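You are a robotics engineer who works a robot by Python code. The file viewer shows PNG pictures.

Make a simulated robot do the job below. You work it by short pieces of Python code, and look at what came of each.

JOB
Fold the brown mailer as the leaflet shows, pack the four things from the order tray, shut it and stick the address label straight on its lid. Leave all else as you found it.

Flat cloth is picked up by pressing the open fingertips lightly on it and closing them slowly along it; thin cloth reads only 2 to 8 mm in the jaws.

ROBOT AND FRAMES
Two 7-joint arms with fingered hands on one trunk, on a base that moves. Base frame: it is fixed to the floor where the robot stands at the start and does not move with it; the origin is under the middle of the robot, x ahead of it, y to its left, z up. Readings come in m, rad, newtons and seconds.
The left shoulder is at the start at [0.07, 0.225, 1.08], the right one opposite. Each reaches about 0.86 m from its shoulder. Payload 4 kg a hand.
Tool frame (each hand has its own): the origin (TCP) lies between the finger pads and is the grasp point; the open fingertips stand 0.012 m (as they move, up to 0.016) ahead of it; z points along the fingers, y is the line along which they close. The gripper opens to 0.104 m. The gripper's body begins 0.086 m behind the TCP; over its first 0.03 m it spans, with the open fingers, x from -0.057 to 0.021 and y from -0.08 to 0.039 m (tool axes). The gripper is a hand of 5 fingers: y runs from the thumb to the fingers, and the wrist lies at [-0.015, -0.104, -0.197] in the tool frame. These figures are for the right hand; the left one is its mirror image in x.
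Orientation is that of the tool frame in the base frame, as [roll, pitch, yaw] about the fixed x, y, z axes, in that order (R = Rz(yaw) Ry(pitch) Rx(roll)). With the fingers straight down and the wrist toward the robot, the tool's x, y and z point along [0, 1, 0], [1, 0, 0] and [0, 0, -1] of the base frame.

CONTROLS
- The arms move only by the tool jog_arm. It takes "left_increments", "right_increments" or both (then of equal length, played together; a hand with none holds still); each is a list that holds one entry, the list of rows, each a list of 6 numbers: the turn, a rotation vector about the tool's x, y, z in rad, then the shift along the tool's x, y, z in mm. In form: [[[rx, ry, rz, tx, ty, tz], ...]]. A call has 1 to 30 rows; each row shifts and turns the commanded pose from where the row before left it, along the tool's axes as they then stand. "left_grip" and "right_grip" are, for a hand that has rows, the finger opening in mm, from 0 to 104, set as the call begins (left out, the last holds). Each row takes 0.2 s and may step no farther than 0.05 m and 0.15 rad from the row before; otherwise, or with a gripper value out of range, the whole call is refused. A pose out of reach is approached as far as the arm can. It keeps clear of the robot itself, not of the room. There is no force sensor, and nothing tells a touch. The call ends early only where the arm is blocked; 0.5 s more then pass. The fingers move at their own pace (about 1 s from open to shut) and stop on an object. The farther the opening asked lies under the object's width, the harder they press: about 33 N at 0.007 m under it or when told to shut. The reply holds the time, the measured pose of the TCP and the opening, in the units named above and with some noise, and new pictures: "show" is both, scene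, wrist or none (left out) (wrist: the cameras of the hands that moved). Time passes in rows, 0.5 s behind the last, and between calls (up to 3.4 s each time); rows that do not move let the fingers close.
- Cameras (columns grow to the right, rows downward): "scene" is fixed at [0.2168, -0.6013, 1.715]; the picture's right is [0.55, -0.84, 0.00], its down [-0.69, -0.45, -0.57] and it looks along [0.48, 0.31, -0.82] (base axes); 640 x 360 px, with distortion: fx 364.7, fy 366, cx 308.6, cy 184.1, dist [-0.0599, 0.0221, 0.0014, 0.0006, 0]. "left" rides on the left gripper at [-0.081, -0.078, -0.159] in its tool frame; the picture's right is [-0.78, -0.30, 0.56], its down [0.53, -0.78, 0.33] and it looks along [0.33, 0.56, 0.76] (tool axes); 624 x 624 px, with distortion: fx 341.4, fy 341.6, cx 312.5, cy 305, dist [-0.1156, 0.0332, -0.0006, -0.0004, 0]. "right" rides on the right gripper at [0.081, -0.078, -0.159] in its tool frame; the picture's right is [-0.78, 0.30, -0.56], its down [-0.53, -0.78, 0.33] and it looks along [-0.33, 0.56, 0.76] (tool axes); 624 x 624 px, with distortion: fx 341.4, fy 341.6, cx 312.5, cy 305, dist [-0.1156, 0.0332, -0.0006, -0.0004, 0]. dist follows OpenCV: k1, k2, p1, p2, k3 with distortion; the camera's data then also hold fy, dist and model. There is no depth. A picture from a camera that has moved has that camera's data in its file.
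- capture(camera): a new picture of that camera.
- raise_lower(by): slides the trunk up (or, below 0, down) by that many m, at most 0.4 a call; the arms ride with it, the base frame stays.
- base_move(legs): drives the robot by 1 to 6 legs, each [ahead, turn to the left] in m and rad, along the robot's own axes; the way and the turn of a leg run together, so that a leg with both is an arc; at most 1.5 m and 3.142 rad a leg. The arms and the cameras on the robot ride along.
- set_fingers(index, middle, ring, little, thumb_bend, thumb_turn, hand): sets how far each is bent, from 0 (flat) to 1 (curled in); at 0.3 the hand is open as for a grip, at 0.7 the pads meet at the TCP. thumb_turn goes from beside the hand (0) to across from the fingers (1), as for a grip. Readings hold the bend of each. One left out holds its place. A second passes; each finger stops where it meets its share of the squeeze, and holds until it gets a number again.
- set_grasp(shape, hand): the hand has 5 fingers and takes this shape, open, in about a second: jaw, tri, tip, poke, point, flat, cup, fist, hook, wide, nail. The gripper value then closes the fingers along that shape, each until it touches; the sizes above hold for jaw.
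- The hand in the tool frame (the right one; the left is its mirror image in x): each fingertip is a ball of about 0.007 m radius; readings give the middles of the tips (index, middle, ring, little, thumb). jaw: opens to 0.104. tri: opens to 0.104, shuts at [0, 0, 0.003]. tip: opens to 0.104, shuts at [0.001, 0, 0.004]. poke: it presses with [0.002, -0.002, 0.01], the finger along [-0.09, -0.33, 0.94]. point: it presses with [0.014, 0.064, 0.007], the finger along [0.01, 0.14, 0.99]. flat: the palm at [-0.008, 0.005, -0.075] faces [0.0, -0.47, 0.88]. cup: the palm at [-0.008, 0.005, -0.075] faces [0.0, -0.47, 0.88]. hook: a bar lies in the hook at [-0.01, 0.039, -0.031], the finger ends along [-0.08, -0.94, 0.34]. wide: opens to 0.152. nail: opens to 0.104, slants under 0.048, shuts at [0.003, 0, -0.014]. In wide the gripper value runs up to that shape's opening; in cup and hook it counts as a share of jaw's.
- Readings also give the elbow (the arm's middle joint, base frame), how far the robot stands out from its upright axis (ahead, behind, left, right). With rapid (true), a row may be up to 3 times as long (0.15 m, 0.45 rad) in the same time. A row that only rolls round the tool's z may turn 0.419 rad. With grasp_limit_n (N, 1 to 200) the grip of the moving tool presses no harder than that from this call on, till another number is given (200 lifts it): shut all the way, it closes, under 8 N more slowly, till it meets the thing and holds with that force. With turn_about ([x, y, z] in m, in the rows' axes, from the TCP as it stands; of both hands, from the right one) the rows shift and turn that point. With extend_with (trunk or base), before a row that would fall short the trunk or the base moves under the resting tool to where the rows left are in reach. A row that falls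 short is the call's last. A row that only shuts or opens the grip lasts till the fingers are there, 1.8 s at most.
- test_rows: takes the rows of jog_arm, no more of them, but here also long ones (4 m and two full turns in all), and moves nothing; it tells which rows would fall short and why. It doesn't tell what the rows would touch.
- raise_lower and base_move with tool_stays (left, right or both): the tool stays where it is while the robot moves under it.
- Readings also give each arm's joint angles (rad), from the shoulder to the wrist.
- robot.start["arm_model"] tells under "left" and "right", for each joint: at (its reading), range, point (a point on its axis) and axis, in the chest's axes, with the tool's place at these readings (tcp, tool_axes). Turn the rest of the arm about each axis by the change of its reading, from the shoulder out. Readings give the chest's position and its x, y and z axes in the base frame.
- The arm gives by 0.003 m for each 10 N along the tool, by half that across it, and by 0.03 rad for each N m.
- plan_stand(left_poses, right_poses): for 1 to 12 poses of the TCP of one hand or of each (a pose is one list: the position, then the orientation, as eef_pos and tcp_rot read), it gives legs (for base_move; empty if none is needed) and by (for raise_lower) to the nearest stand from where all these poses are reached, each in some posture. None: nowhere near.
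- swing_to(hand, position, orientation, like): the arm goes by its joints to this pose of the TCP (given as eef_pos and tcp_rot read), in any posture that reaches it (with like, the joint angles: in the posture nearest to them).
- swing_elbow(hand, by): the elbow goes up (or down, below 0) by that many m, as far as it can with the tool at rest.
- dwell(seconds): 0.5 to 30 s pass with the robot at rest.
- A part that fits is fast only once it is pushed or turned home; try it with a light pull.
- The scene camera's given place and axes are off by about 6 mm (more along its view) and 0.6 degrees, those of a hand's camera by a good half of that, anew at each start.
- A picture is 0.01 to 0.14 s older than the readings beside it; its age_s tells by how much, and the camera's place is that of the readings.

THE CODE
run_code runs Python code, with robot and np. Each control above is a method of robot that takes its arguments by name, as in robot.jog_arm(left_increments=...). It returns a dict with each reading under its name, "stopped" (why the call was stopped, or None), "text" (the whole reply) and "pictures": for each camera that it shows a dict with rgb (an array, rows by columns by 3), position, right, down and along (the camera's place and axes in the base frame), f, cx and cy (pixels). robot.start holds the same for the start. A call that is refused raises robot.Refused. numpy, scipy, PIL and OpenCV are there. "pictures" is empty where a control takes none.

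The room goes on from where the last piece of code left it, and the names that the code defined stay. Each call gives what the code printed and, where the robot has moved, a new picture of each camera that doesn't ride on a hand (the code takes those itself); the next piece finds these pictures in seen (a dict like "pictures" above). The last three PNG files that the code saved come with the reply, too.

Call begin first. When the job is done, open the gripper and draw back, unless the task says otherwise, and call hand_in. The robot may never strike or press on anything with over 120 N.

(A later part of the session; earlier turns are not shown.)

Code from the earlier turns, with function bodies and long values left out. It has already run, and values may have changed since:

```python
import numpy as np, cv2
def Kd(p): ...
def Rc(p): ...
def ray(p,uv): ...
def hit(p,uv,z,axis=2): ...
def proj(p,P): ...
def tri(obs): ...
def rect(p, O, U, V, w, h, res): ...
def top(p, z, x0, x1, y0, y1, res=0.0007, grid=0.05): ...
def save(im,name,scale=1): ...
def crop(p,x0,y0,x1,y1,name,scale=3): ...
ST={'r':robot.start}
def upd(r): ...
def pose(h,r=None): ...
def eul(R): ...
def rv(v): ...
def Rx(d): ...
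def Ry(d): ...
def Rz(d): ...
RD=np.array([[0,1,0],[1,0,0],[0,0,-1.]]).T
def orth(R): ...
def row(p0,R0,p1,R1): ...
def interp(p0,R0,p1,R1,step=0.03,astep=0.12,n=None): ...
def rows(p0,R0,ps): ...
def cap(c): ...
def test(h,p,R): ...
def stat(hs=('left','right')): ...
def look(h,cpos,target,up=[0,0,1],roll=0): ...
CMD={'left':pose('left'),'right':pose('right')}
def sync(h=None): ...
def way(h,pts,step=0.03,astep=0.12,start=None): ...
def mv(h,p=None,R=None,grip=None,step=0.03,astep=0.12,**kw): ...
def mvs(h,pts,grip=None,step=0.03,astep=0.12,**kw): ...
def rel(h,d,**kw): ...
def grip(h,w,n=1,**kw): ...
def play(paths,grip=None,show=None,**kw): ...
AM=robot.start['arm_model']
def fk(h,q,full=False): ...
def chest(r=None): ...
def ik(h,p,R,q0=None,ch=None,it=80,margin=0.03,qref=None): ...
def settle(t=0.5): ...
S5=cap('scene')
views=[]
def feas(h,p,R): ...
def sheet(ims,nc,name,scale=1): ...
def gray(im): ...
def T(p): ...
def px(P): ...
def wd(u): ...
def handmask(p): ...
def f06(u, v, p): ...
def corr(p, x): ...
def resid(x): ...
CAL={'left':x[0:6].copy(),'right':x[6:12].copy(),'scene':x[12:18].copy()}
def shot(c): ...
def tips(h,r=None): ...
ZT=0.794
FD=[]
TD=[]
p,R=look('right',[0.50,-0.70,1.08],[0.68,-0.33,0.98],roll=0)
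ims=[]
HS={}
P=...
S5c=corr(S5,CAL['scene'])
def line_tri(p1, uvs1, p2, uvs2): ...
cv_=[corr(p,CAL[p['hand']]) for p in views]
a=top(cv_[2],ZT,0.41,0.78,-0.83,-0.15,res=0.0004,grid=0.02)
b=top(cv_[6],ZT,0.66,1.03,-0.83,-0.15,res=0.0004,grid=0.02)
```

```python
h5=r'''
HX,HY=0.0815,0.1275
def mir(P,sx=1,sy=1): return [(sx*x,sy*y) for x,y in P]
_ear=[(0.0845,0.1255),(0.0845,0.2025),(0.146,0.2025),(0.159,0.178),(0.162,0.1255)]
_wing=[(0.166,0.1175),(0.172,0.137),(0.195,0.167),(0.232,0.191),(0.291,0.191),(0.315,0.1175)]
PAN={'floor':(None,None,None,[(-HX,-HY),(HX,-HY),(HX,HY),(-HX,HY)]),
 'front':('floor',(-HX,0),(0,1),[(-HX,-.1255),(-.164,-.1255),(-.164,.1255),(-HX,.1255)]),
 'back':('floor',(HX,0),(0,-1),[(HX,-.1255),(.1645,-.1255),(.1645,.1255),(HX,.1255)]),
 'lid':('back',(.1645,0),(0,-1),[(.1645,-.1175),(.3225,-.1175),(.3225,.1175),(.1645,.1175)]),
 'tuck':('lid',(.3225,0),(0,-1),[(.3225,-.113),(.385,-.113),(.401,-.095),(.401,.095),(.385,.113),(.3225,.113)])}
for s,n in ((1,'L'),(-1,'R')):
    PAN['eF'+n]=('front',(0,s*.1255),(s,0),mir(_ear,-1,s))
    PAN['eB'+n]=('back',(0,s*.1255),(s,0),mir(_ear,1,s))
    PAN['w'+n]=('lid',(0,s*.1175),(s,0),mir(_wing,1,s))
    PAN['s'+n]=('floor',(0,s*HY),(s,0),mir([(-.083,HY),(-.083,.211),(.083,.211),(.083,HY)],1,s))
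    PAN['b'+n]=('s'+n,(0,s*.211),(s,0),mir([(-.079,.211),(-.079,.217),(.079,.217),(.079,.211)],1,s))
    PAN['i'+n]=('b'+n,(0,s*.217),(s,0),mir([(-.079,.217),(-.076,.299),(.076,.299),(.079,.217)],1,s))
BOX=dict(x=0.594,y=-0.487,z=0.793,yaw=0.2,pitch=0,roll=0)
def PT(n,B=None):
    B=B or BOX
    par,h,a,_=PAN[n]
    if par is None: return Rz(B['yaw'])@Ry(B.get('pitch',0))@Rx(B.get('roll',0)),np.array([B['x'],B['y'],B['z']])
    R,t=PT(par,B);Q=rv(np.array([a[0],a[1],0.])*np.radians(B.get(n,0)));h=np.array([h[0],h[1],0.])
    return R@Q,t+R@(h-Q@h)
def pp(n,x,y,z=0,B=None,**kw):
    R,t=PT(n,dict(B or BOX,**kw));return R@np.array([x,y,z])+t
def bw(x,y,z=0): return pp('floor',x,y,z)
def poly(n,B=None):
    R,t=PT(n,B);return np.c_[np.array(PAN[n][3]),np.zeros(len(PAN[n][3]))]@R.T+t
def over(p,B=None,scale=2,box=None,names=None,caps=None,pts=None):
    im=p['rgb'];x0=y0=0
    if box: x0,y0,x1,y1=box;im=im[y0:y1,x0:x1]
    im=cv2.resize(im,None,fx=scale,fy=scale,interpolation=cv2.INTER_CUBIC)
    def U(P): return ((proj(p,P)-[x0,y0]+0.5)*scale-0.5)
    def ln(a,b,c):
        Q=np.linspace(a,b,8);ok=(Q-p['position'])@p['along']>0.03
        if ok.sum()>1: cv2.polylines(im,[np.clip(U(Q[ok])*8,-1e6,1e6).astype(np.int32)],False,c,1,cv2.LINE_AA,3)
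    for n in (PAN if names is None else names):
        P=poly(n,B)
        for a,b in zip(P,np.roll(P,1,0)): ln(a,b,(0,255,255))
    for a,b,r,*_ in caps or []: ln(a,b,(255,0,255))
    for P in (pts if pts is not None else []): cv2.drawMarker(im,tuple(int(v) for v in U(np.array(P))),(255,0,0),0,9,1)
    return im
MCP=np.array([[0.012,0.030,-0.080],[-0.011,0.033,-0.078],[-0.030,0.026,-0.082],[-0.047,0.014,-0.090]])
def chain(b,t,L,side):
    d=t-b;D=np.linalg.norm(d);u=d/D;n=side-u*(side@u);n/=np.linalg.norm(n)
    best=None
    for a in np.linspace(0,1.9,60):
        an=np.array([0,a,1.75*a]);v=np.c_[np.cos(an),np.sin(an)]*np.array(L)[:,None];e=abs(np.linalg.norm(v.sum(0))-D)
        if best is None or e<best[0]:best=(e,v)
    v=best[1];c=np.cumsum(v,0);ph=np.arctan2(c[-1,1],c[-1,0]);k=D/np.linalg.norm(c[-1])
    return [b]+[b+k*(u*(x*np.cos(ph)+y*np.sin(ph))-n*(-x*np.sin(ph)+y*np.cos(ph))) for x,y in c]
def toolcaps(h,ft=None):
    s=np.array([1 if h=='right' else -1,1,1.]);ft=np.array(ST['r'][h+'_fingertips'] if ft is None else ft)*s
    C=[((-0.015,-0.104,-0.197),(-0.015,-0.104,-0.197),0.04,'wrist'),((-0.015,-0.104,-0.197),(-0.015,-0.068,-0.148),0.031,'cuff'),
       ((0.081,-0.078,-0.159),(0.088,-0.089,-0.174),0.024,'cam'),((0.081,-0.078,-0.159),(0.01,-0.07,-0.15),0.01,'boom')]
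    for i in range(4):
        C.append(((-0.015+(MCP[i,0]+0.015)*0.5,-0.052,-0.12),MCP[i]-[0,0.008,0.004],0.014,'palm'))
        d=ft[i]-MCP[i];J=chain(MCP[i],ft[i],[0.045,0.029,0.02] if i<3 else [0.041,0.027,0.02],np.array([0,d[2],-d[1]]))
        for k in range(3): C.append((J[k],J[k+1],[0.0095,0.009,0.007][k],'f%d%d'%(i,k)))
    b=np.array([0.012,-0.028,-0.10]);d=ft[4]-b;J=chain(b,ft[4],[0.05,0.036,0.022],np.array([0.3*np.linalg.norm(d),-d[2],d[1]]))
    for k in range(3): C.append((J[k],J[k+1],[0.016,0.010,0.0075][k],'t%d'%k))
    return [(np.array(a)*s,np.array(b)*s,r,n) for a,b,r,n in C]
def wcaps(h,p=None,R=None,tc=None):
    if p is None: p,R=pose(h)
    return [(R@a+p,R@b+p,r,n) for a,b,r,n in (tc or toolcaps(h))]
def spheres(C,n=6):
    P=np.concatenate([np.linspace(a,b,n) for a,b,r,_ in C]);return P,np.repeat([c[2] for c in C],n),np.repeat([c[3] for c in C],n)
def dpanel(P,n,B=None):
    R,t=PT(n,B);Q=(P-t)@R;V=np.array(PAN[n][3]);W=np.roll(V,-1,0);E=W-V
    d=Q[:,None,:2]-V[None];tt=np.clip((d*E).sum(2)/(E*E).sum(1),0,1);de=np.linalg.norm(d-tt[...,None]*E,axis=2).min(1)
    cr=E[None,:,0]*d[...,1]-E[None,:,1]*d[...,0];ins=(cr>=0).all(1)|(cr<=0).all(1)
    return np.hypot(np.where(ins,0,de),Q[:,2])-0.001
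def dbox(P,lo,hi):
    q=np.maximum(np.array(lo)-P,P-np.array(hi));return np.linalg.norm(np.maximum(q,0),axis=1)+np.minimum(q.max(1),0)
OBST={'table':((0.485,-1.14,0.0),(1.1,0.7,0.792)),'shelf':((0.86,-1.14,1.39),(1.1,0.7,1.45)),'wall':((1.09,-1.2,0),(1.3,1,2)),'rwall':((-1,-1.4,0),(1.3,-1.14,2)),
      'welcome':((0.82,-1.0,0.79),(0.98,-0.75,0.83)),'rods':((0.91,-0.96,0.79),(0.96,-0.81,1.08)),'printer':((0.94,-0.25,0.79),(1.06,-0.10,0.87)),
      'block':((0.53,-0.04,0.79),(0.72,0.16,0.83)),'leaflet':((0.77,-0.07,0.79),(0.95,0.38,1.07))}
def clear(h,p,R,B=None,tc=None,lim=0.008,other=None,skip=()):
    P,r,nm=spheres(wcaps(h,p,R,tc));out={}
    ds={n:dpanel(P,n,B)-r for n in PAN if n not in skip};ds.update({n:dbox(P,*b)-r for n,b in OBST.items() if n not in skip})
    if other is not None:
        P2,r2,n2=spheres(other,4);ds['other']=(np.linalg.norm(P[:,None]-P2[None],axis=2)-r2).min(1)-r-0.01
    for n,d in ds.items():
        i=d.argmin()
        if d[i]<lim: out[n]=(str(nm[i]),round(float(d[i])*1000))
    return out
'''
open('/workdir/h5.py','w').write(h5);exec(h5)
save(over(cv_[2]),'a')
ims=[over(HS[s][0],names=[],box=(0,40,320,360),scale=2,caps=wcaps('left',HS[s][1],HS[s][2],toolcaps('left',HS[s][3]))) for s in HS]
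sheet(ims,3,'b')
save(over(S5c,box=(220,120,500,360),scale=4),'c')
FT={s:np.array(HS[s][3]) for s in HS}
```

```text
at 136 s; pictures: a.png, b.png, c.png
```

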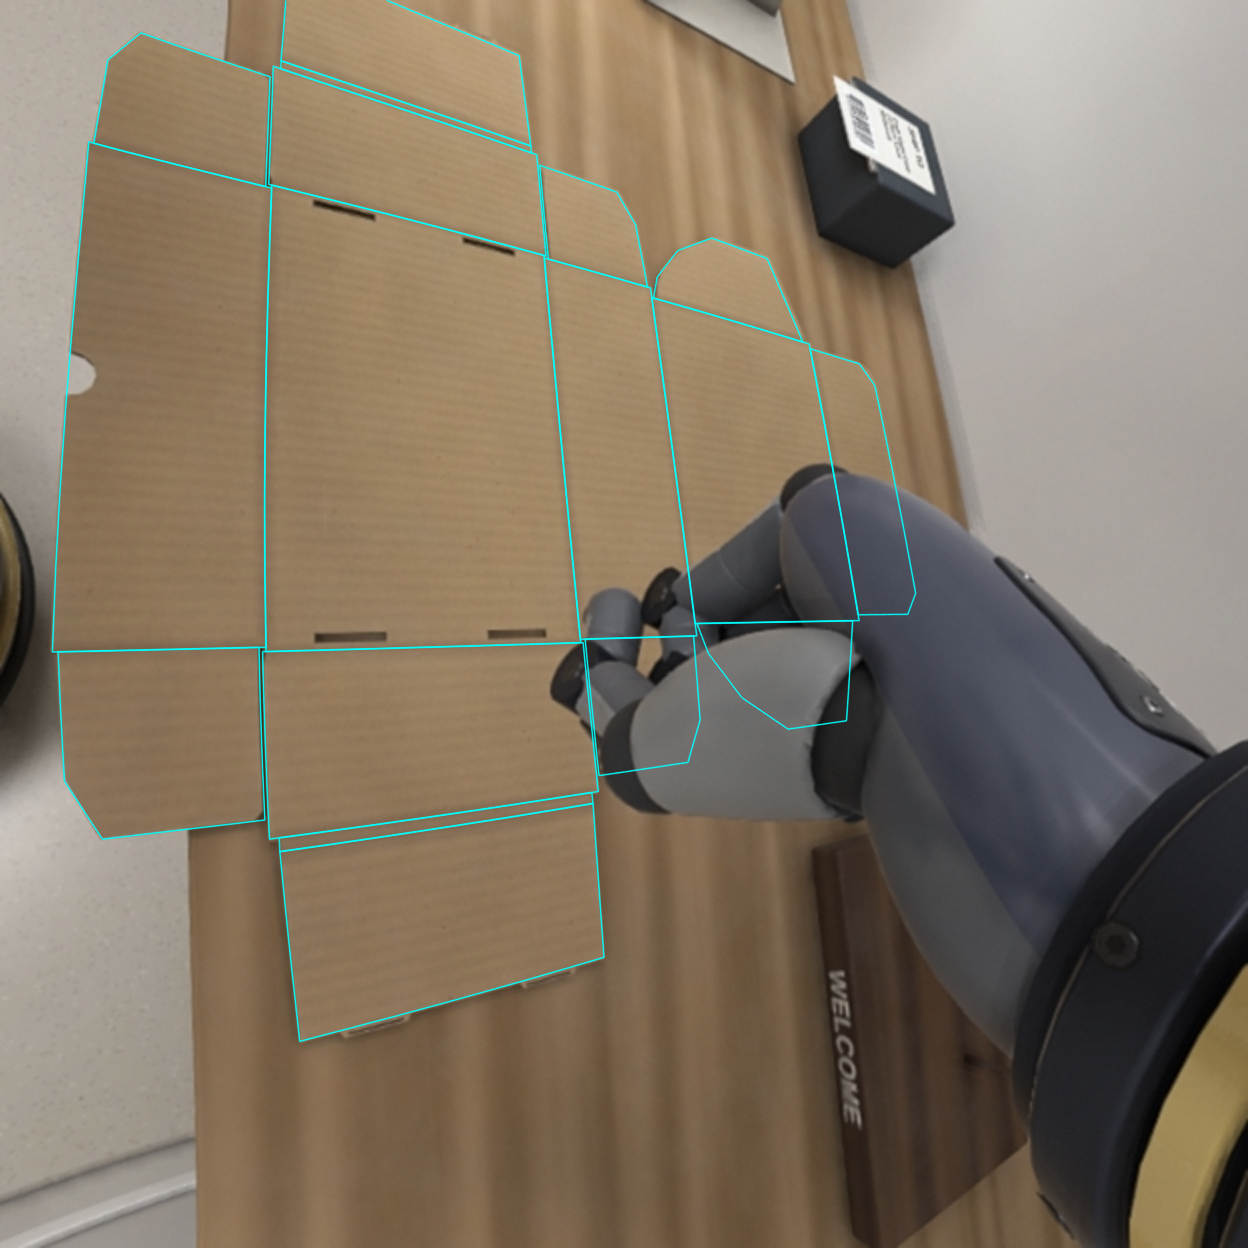

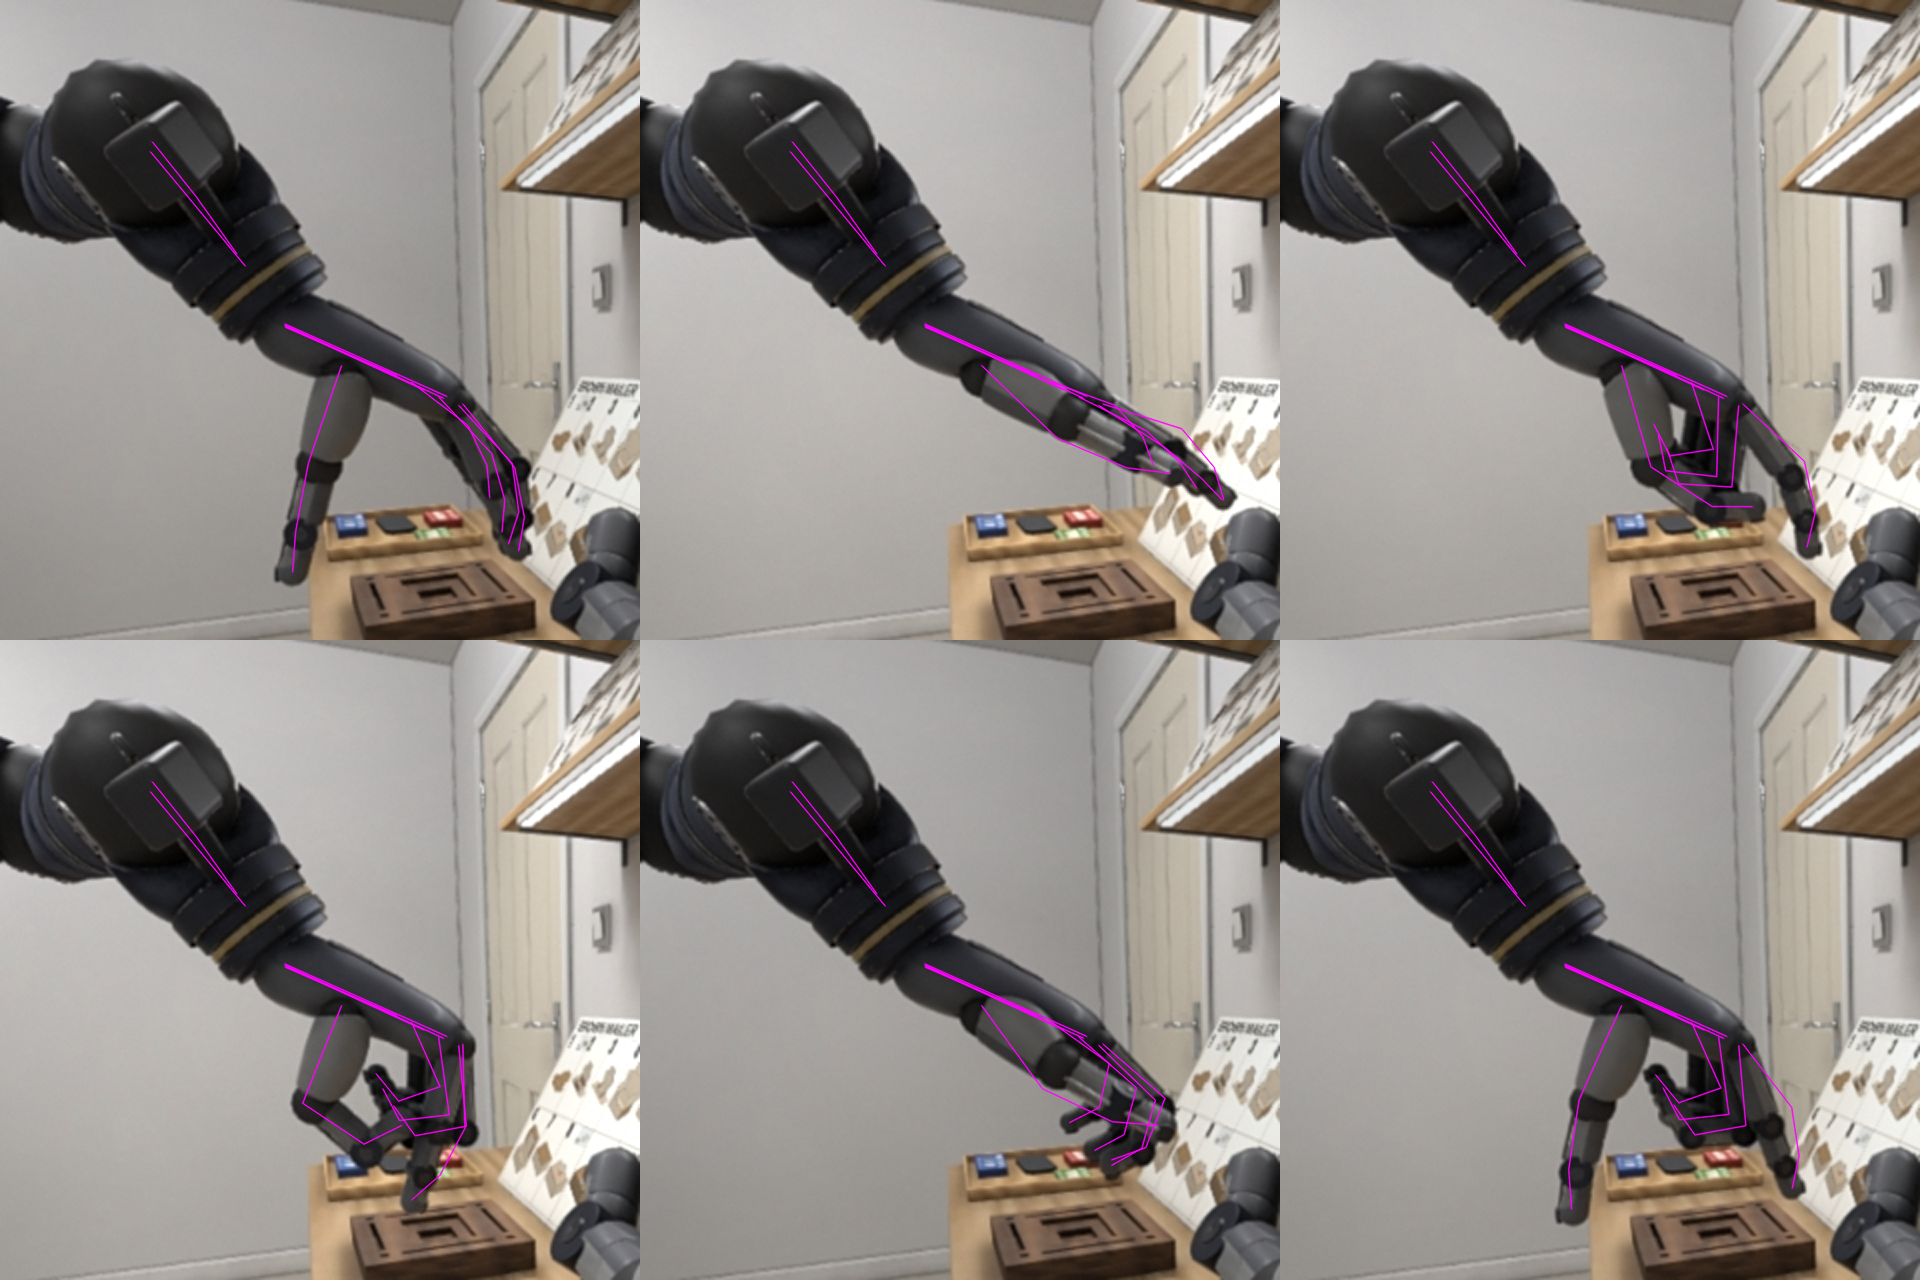

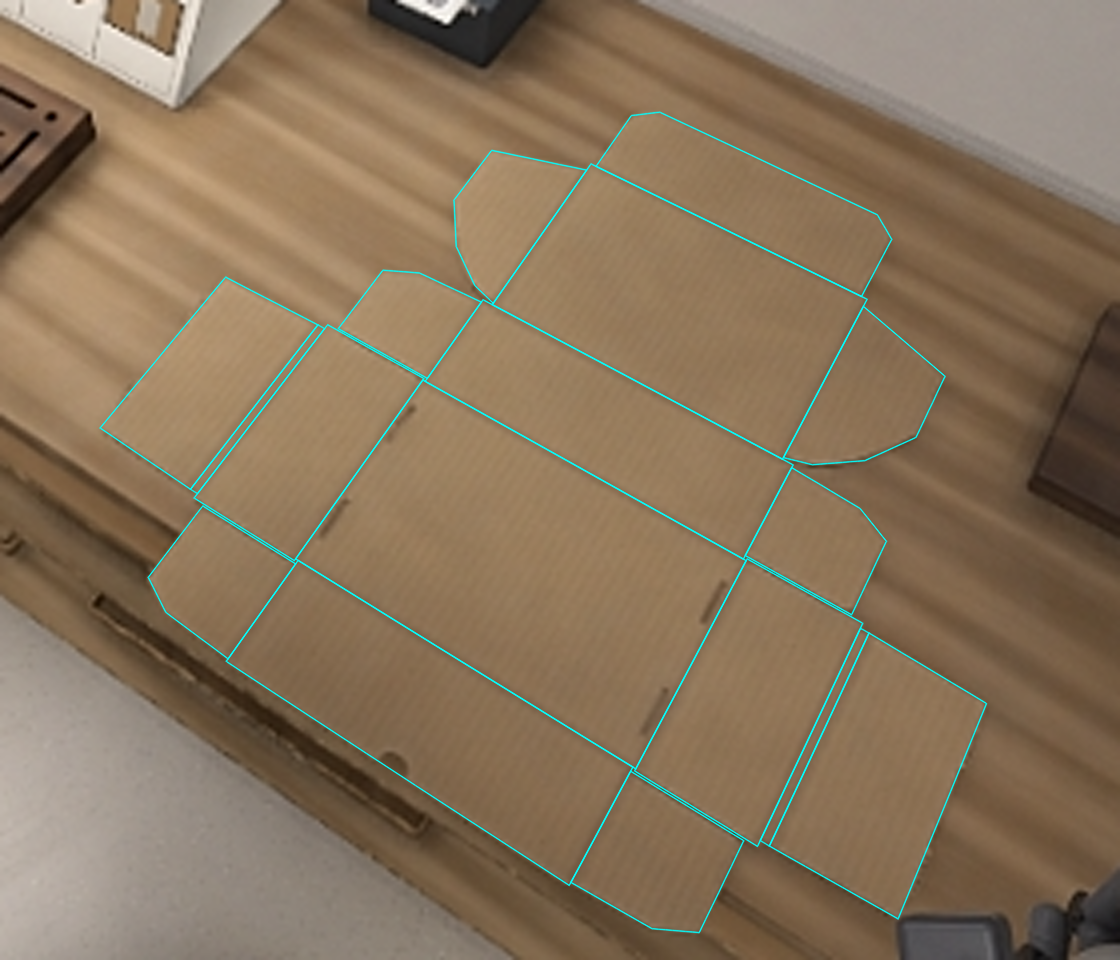

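```python
h6=r'''
def ori(yaw=0,pitch=0,roll=0):
    # yaw about vertical; pitch>0 swings the fingers ahead; roll about the hand's forward axis (+ = top of hand leans to the right)
    return Rz(yaw)@Rx(roll)@Ry(-pitch)@RD
def at(P,R,tp): return (np.array(P,float)-R@np.array(tp),R)
def tipv(h,i=0): return np.array(ST['r'][h+'_fingertips'][i])
def ikpath(h,ps,q0=None,ch=None,pr=True):
    q=np.array(ST['r'][h+'_joint angles'] if q0 is None else q0);lo,hi=np.array(AM[h]['range']).T;worst=0;mm=9;Q=[]
    for p,R in ps:
        q,e,pts=ik(h,p,R,q,ch);worst=max(worst,e);mm=min(mm,np.minimum(q-lo,hi-q).min());Q.append(q)
    if pr: print(h,'ik worst',round(worst,4),'margin',round(mm,2),'q end',q.round(2),'elbow',pts[3].round(2))
    return worst,mm,Q
def tst(h,ps):
    ps=list(ps);k=int(np.ceil(len(ps)/30));ps=ps[::-1][::k][::-1]
    r=robot.test_rows(**{h+'_increments':[rows(*CMD[h],ps)]});t=r['text'].split('\n')
    t=[l for l in t if 'fingertips' not in l];print(h,' | '.join(t));return 'every row is in reach' in r['text']
def fing(h,wait=1.5,**kw):
    upd(robot.set_fingers(hand=h,**kw));return settle(wait) if wait else ST['r']
def shape(h,s,wait=1.0):
    upd(robot.set_grasp(shape=s,hand=h));return settle(wait) if wait else ST['r']
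def chk(h,ps,Bs=None,lim=0.006,other=True,skip=(),tc=None):
    tc=tc or toolcaps(h);o='left' if h=='right' else 'right';oc=wcaps(o) if other is True else (other or None);worst={}
    for i,(p,R) in enumerate(ps):
        B=None if Bs is None else (Bs[i] if isinstance(Bs,list) else Bs)
        for n,(part,d) in clear(h,p,R,B,tc,lim,oc,skip).items():
            if n not in worst or d<worst[n][1]: worst[n]=(part,d,i)
    print(h,'near:',worst);return worst
'''
open('/workdir/h6.py','w').write(h6);exec(h6)
h5=h5.replace('[0.045,0.029,0.02] if i<3 else [0.041,0.027,0.02]','[0.044,0.028,0.019] if i<3 else [0.041,0.027,0.019]');exec(h5)
mv('right',[0.45,-0.72,1.0],RD)
upd(robot.raise_lower(by=-0.06));sync()
upd(robot.base_move(legs=[[0.07,0]]));sync();stat()
shape('left','jaw')
fing('right',index=0.05,middle=1,ring=1,little=1,thumb_bend=0.9,thumb_turn=0.85,wait=2.5)
print(ST['r']['right_bend'],ST['r']['right_fingertips'])
Rh=ori(-75);ph=bw(0.035,0.045,0.012)
hold=way('left',[(ph+[0,0,0.05],Rh),(ph,Rh)])
ikpath('left',hold);tst('left',hold);chk('left',hold,dict(BOX,front=125))
tp=tipv('right')
def frontpose(a,r=0.055,y=-0.06):
    R=ori(25,45-35*max(0,a)/120)
    return at(pp('front',-HX-r,y,-0.008,front=a),R,tp)
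angs=list(np.arange(-15,121,7.5));ps=[frontpose(a) for a in angs]
oc=wcaps('left',ph,Rh)
chk('right',ps,[dict(BOX,front=max(a,0)) for a in angs],other=oc)
pre=way('right',[([0.36,-0.66,0.90],ori(25,30)),(ps[0][0]+[-0.06,0,0.0],ps[0][1]),ps[0]])
chk('right',pre,other=oc);ikpath('right',pre+ps);tst('right',pre+ps)
```

```text
right at [ 0.4506 -0.7204  1.0033] err mm [ 0.6 -0.4  3.3] deg [ 0.1 -0.1 -0.4] w 0.0
left [ 0.6193 -0.3299  0.9192] [-3.139 -0.002  1.574] w 0.0958 q [ 1.382  0.661 -1.672  1.918  0.714 -1.274  1.421] elb [0.407, -0.0292, 1.1657]
right [ 0.5181 -0.7175  0.9433] [ 3.14  -0.005  1.567] w 0.0 q [ 0.869  1.321 -1.124  2.339  0.712 -1.19   1.134] elb [0.2317, -0.9819, 1.1628]
t 143.9 base [0.0739, -0.4468, 0.006] chest [0.0729, -0.4441, 1.2211]
[0.29, 1.0, 1.0, 1.0, 0.95, 0.88] [[0.0091, 0.0658, -0.0089], [-0.0092, -0.0069, -0.0568], [-0.0247, -0.0108, -0.0624], [-0.0368, -0.0089, -0.067], [0.0178, 0.0254, -0.0183]]
left ik worst 0.0001 margin 0.61 q end [ 1.27  0.37 -1.79  1.28  1.74 -0.6  -0.58] elbow [ 0.44 -0.11  1.12]
left every row is in reach
left near: {'floor': ('f12', 0, 12), 'back': ('f22', 5, 12), 'table': ('f12', 2, 12)}
right near: {'front': ('f01', -10, 9), 'eFR': ('f30', 0, 2)}
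right near: {'front': ('f01', -9, 14)}
right ik worst 0.0324 margin 0.03 q end [ 0.88  1.03 -1.69  2.26 -0.02 -0.92  1.34] elbow [ 0.29 -0.94  1.1 ]
right right hand would fall short: row 1, 2, 3, 4, 5 (row 1: joint 4 at its end (1 is at the shoulder); short by 0.008 m and 0.035 rad; another posture of the arm reaches the last pose; with extend_with the robot looks for a place from which the rows are in reach)
at 153 s; pictures: scene
```

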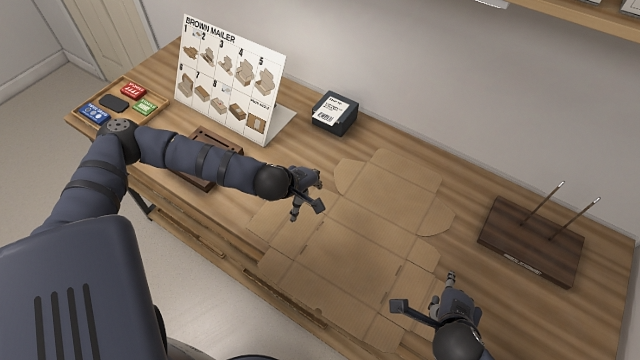

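```python
for b in [0.0,0.1]:
    r=fing('right',index=b,wait=2);print(r['right_bend'],r['right_fingertips'][0])
tp=tipv('right')
ps=[frontpose(a) for a in angs]
chk('right',ps,[dict(BOX,front=max(a,0)) for a in angs],other=oc)
pre=way('right',[([0.48,-0.72,0.86],ori(10,20)),([0.33,-0.62,0.84],ori(25,40)),(ps[0][0]+[-0.06,0,0.0],ps[0][1]),ps[0]])
chk('right',pre,other=oc);ikpath('right',pre+ps);tst('right',pre+ps)
```

```text
[0.0, 1.0, 1.0, 1.0, 0.95, 0.88] [0.0108, 0.097, -0.0253]
[0.09, 1.0, 1.0, 1.0, 0.95, 0.88] [0.0101, 0.0861, -0.0124]
right near: {'front': ('f01', -10, 3)}
right near: {'front': ('f01', -1, 17)}
right ik worst 0.0002 margin 0.12 q end [ 0.63  1.07 -1.47  2.29 -0.05 -0.91  1.24] elbow [ 0.25 -0.95  1.08]
right every row is in reach
at 162 s; pictures: scene
```

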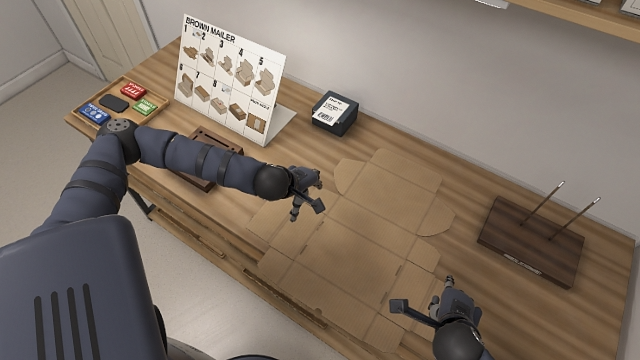

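```python
fing('right',index=0,wait=1.5);tp=tipv('right')
def frontpose(a,r=0.058,y=-0.06):
    R=ori(25,50-35*max(0,a)/120)
    return at(pp('front',-HX-r,y,-0.008,front=a),R,tp)
ps=[frontpose(a) for a in angs]
chk('right',ps,[dict(BOX,front=max(a,0)) for a in angs],other=oc)
ph=bw(0.025,0.045,0.0)*[1,1,0]+[0,0,ZT+0.0085]
mv('left',ph+[0,0,0.04],Rh);mv('left',ph,step=0.008);settle()
print(tips('left'),pose('left')[0]-ph)
pre=way('right',[([0.48,-0.72,0.86],ori(10,20)),([0.32,-0.62,0.84],ori(25,40)),(ps[0][0]+[-0.06,0,0.0],ps[0][1]),ps[0]])
chk('right',pre)
if tst('right',pre+ps):
    play({'right':pre})
print(tips('right')[0])
def views3(B=None,names=None):
    global Pl,Pr,Ps
    Pl,Pr,Ps=shot('left'),shot('right'),shot('scene')
    save(np.hstack([over(Pl,B,1.5,names=names),over(Pr,B,1.5,names=names)]),'hands')
    save(over(Ps,B,4,box=(200,90,520,360),names=names),'scn')
views3()
```

```text
right near: {'front': ('f01', -8, 2)}
left at [ 0.6213 -0.4426  0.8044] err mm [ 2.5 -0.7  1.9] deg [-0.5  0.1  0. ] w 0.0965
[[ 0.6306 -0.4982  0.8019]
 [ 0.6476 -0.4964  0.8008]
 [ 0.6642 -0.4931  0.8048]
 [ 0.6779 -0.4861  0.8233]
 [ 0.6068 -0.3857  0.803 ]] [ 0.0025 -0.0007  0.0018]
right near: {}
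right every row is in reach
right at [ 0.426  -0.5785  0.683 ] err mm [ 1.1 -2.2  2.5] deg [-0.1 -0.   0.2] w 0.0572
[ 0.4597 -0.5494  0.7727]
at 179 s; pictures: scene, hands.png, scn.png
```

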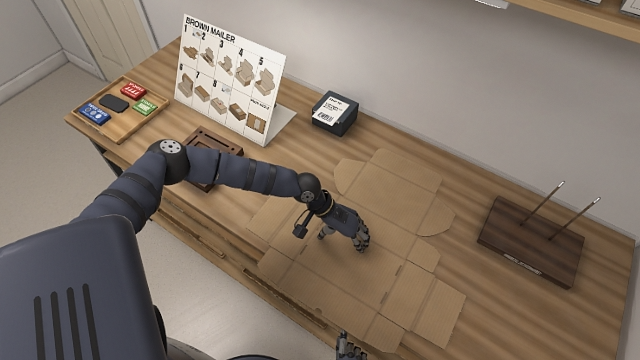

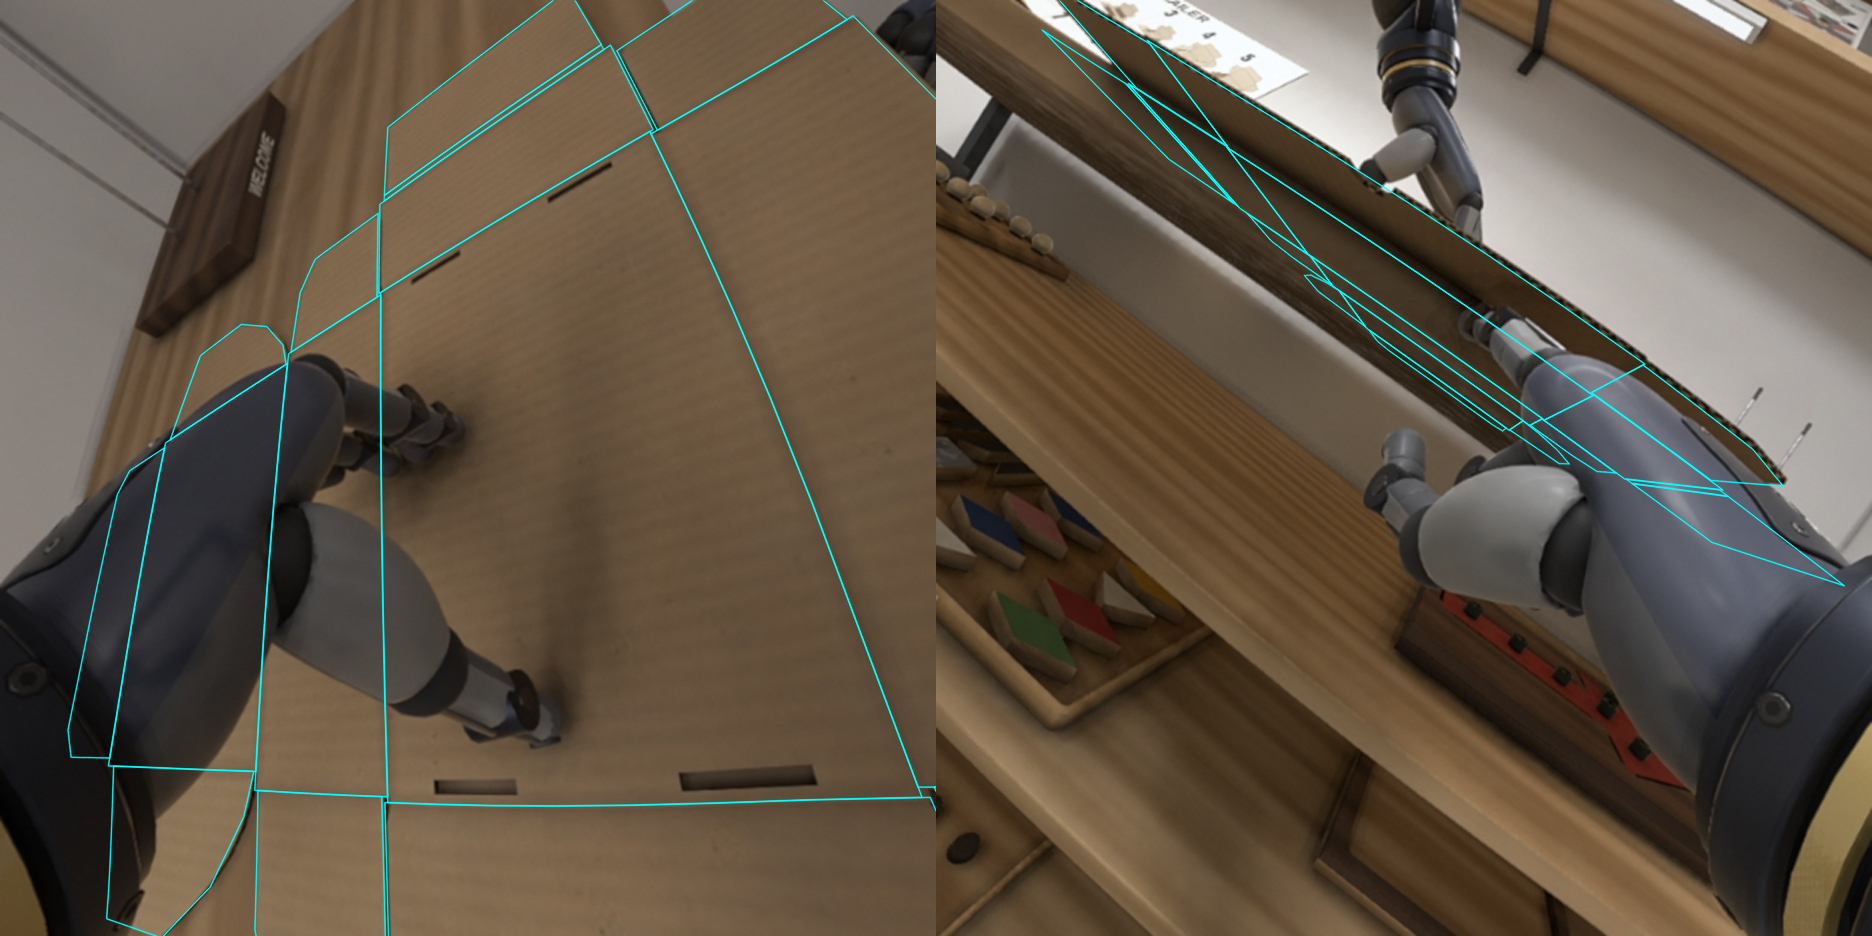

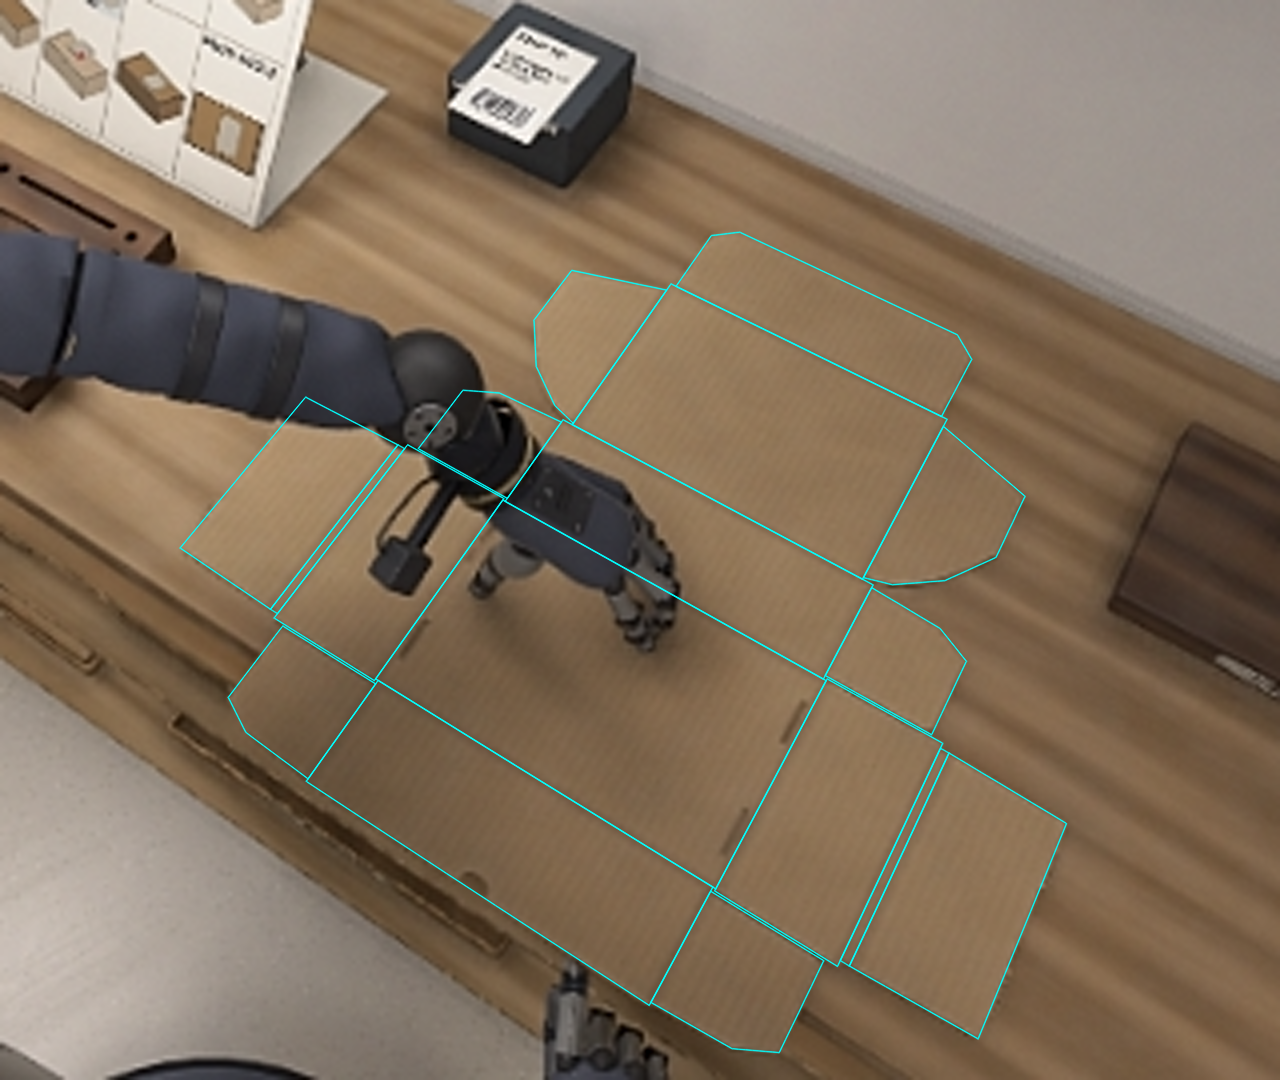

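```python
rel('left',[0,0,-0.002])
play({'right':[frontpose(a) for a in np.arange(-10,46,5)]});settle()
print(tips('right')[0],ST['r']['right_bend'],tips('left'))
views3(dict(BOX,front=45))
```

```text
left at [ 0.6209 -0.4424  0.8041] err mm [ 2.1 -0.5  3.6] deg [-0.6 -0.1 -0. ] w 0.0965
right at [ 0.4144 -0.5875  0.7504] err mm [-0.3 -3.1 -0.3] deg [0.  0.1 0. ] w 0.052
[ 0.4675 -0.5524  0.8175] [0.05, 1.0, 1.0, 1.0, 0.95, 0.88] [[ 0.6312 -0.4977  0.805 ]
 [ 0.6485 -0.4966  0.8032]
 [ 0.6647 -0.4924  0.8079]
 [ 0.6783 -0.4856  0.8266]
 [ 0.6043 -0.3864  0.8073]]
at 186 s; pictures: scene, hands.png, scn.png
```

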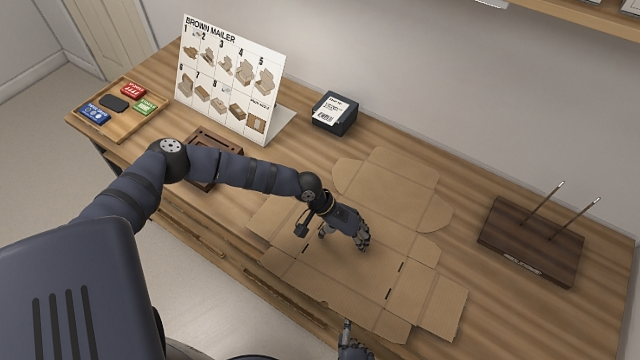

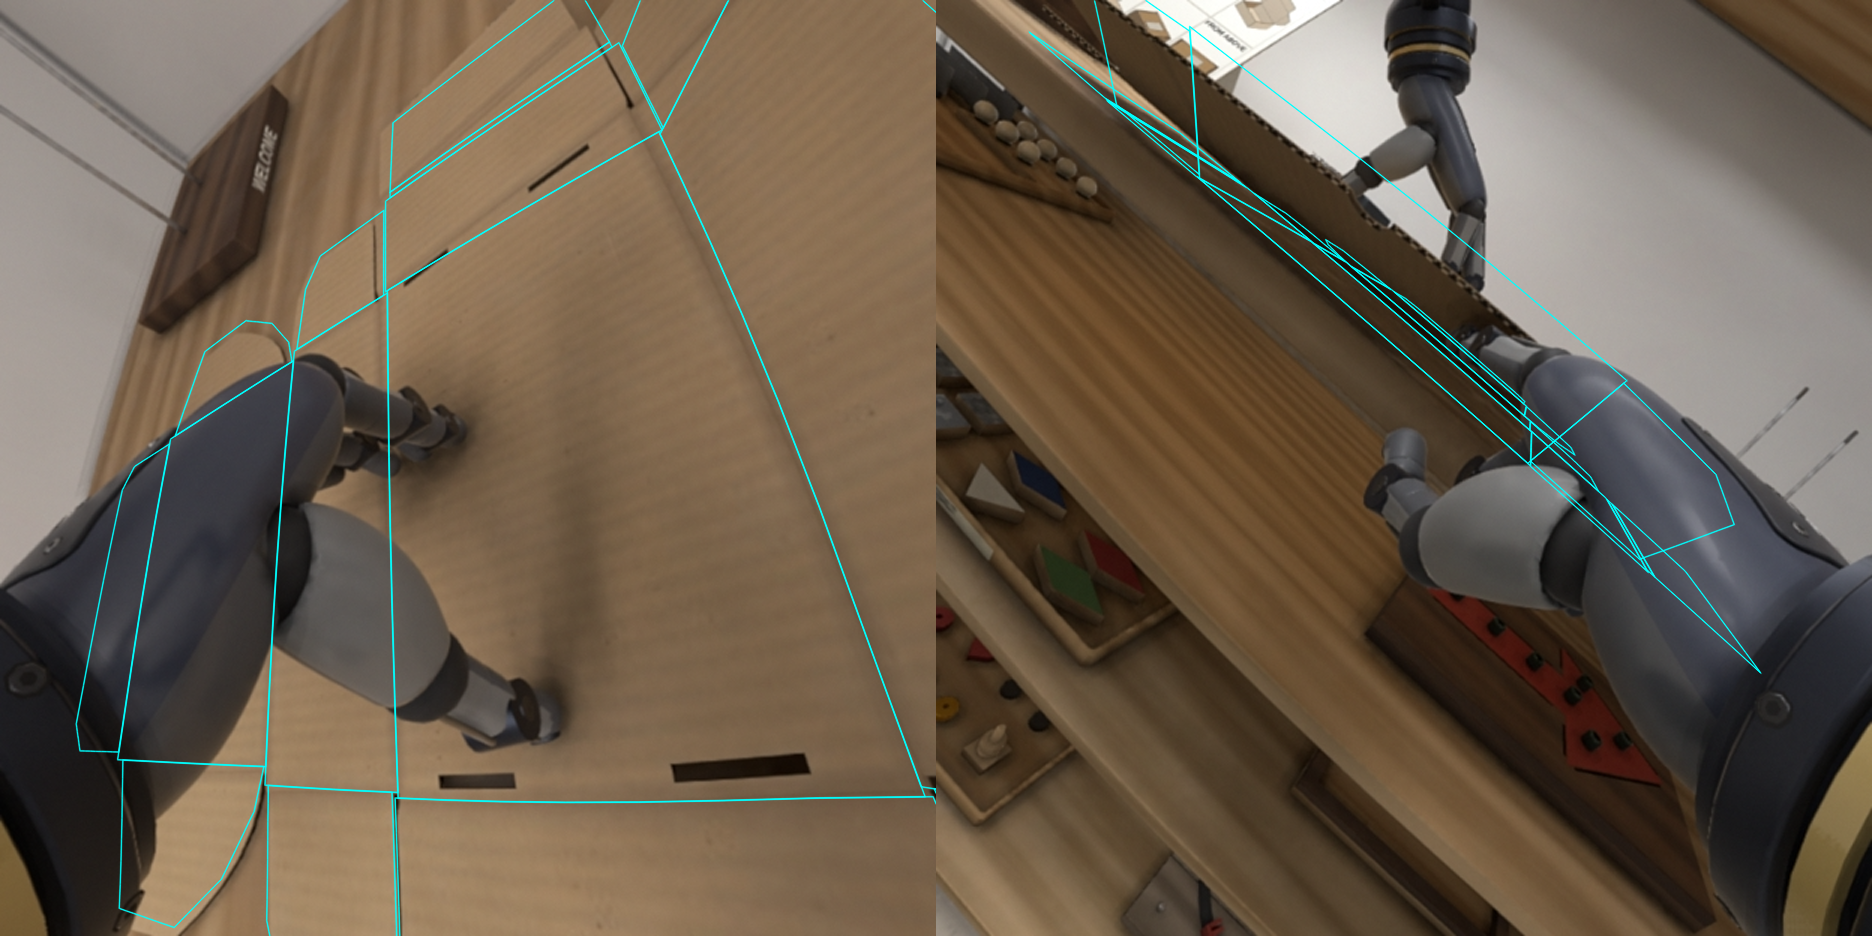

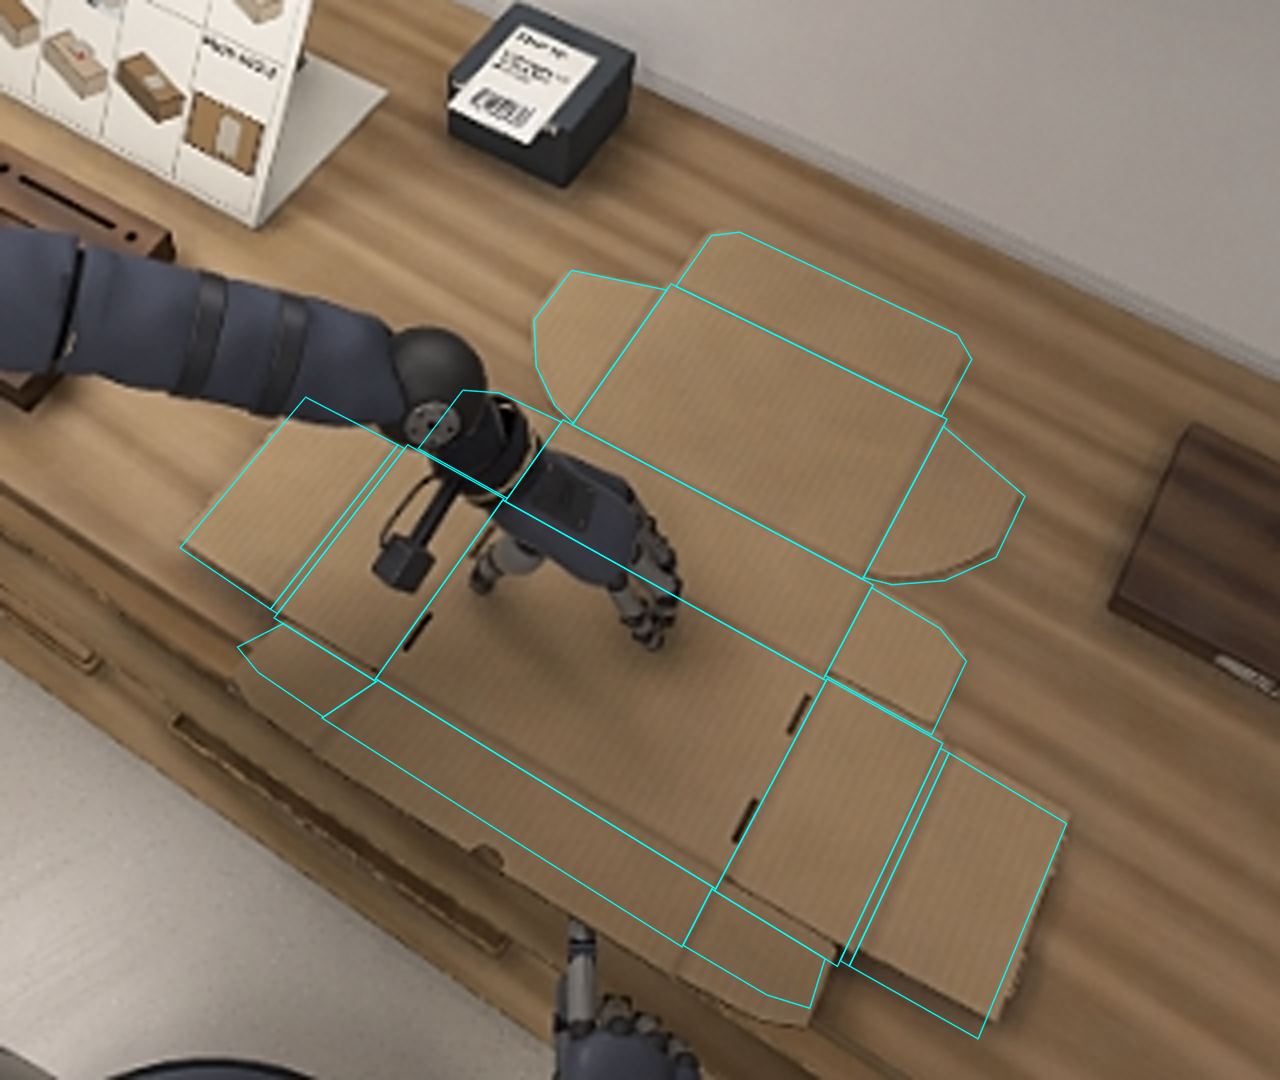

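```python
print(Pl['position'])
play({'right':[frontpose(a) for a in np.arange(40,-16,-5)]});settle()
rel('left',[0,0,0.03],step=0.01)
grip('left',0,n=3);r=settle();print(r['left_fingertips'],r['left_bend'])
views3()
```

```text
[ 0.5251 -0.3927  0.9616]
[[-0.0074, 0.0031, 0.004], [0.0129, -0.0003, 0.0036], [0.0274, 0.0041, -0.0004], [0.0431, 0.0552, -0.0183], [0.0017, 0.0017, 0.0003]] [0.7, 0.72, 0.71, 0.34, 0.74, 1.0]
at 198 s; pictures: scene, hands.png, scn.png
```

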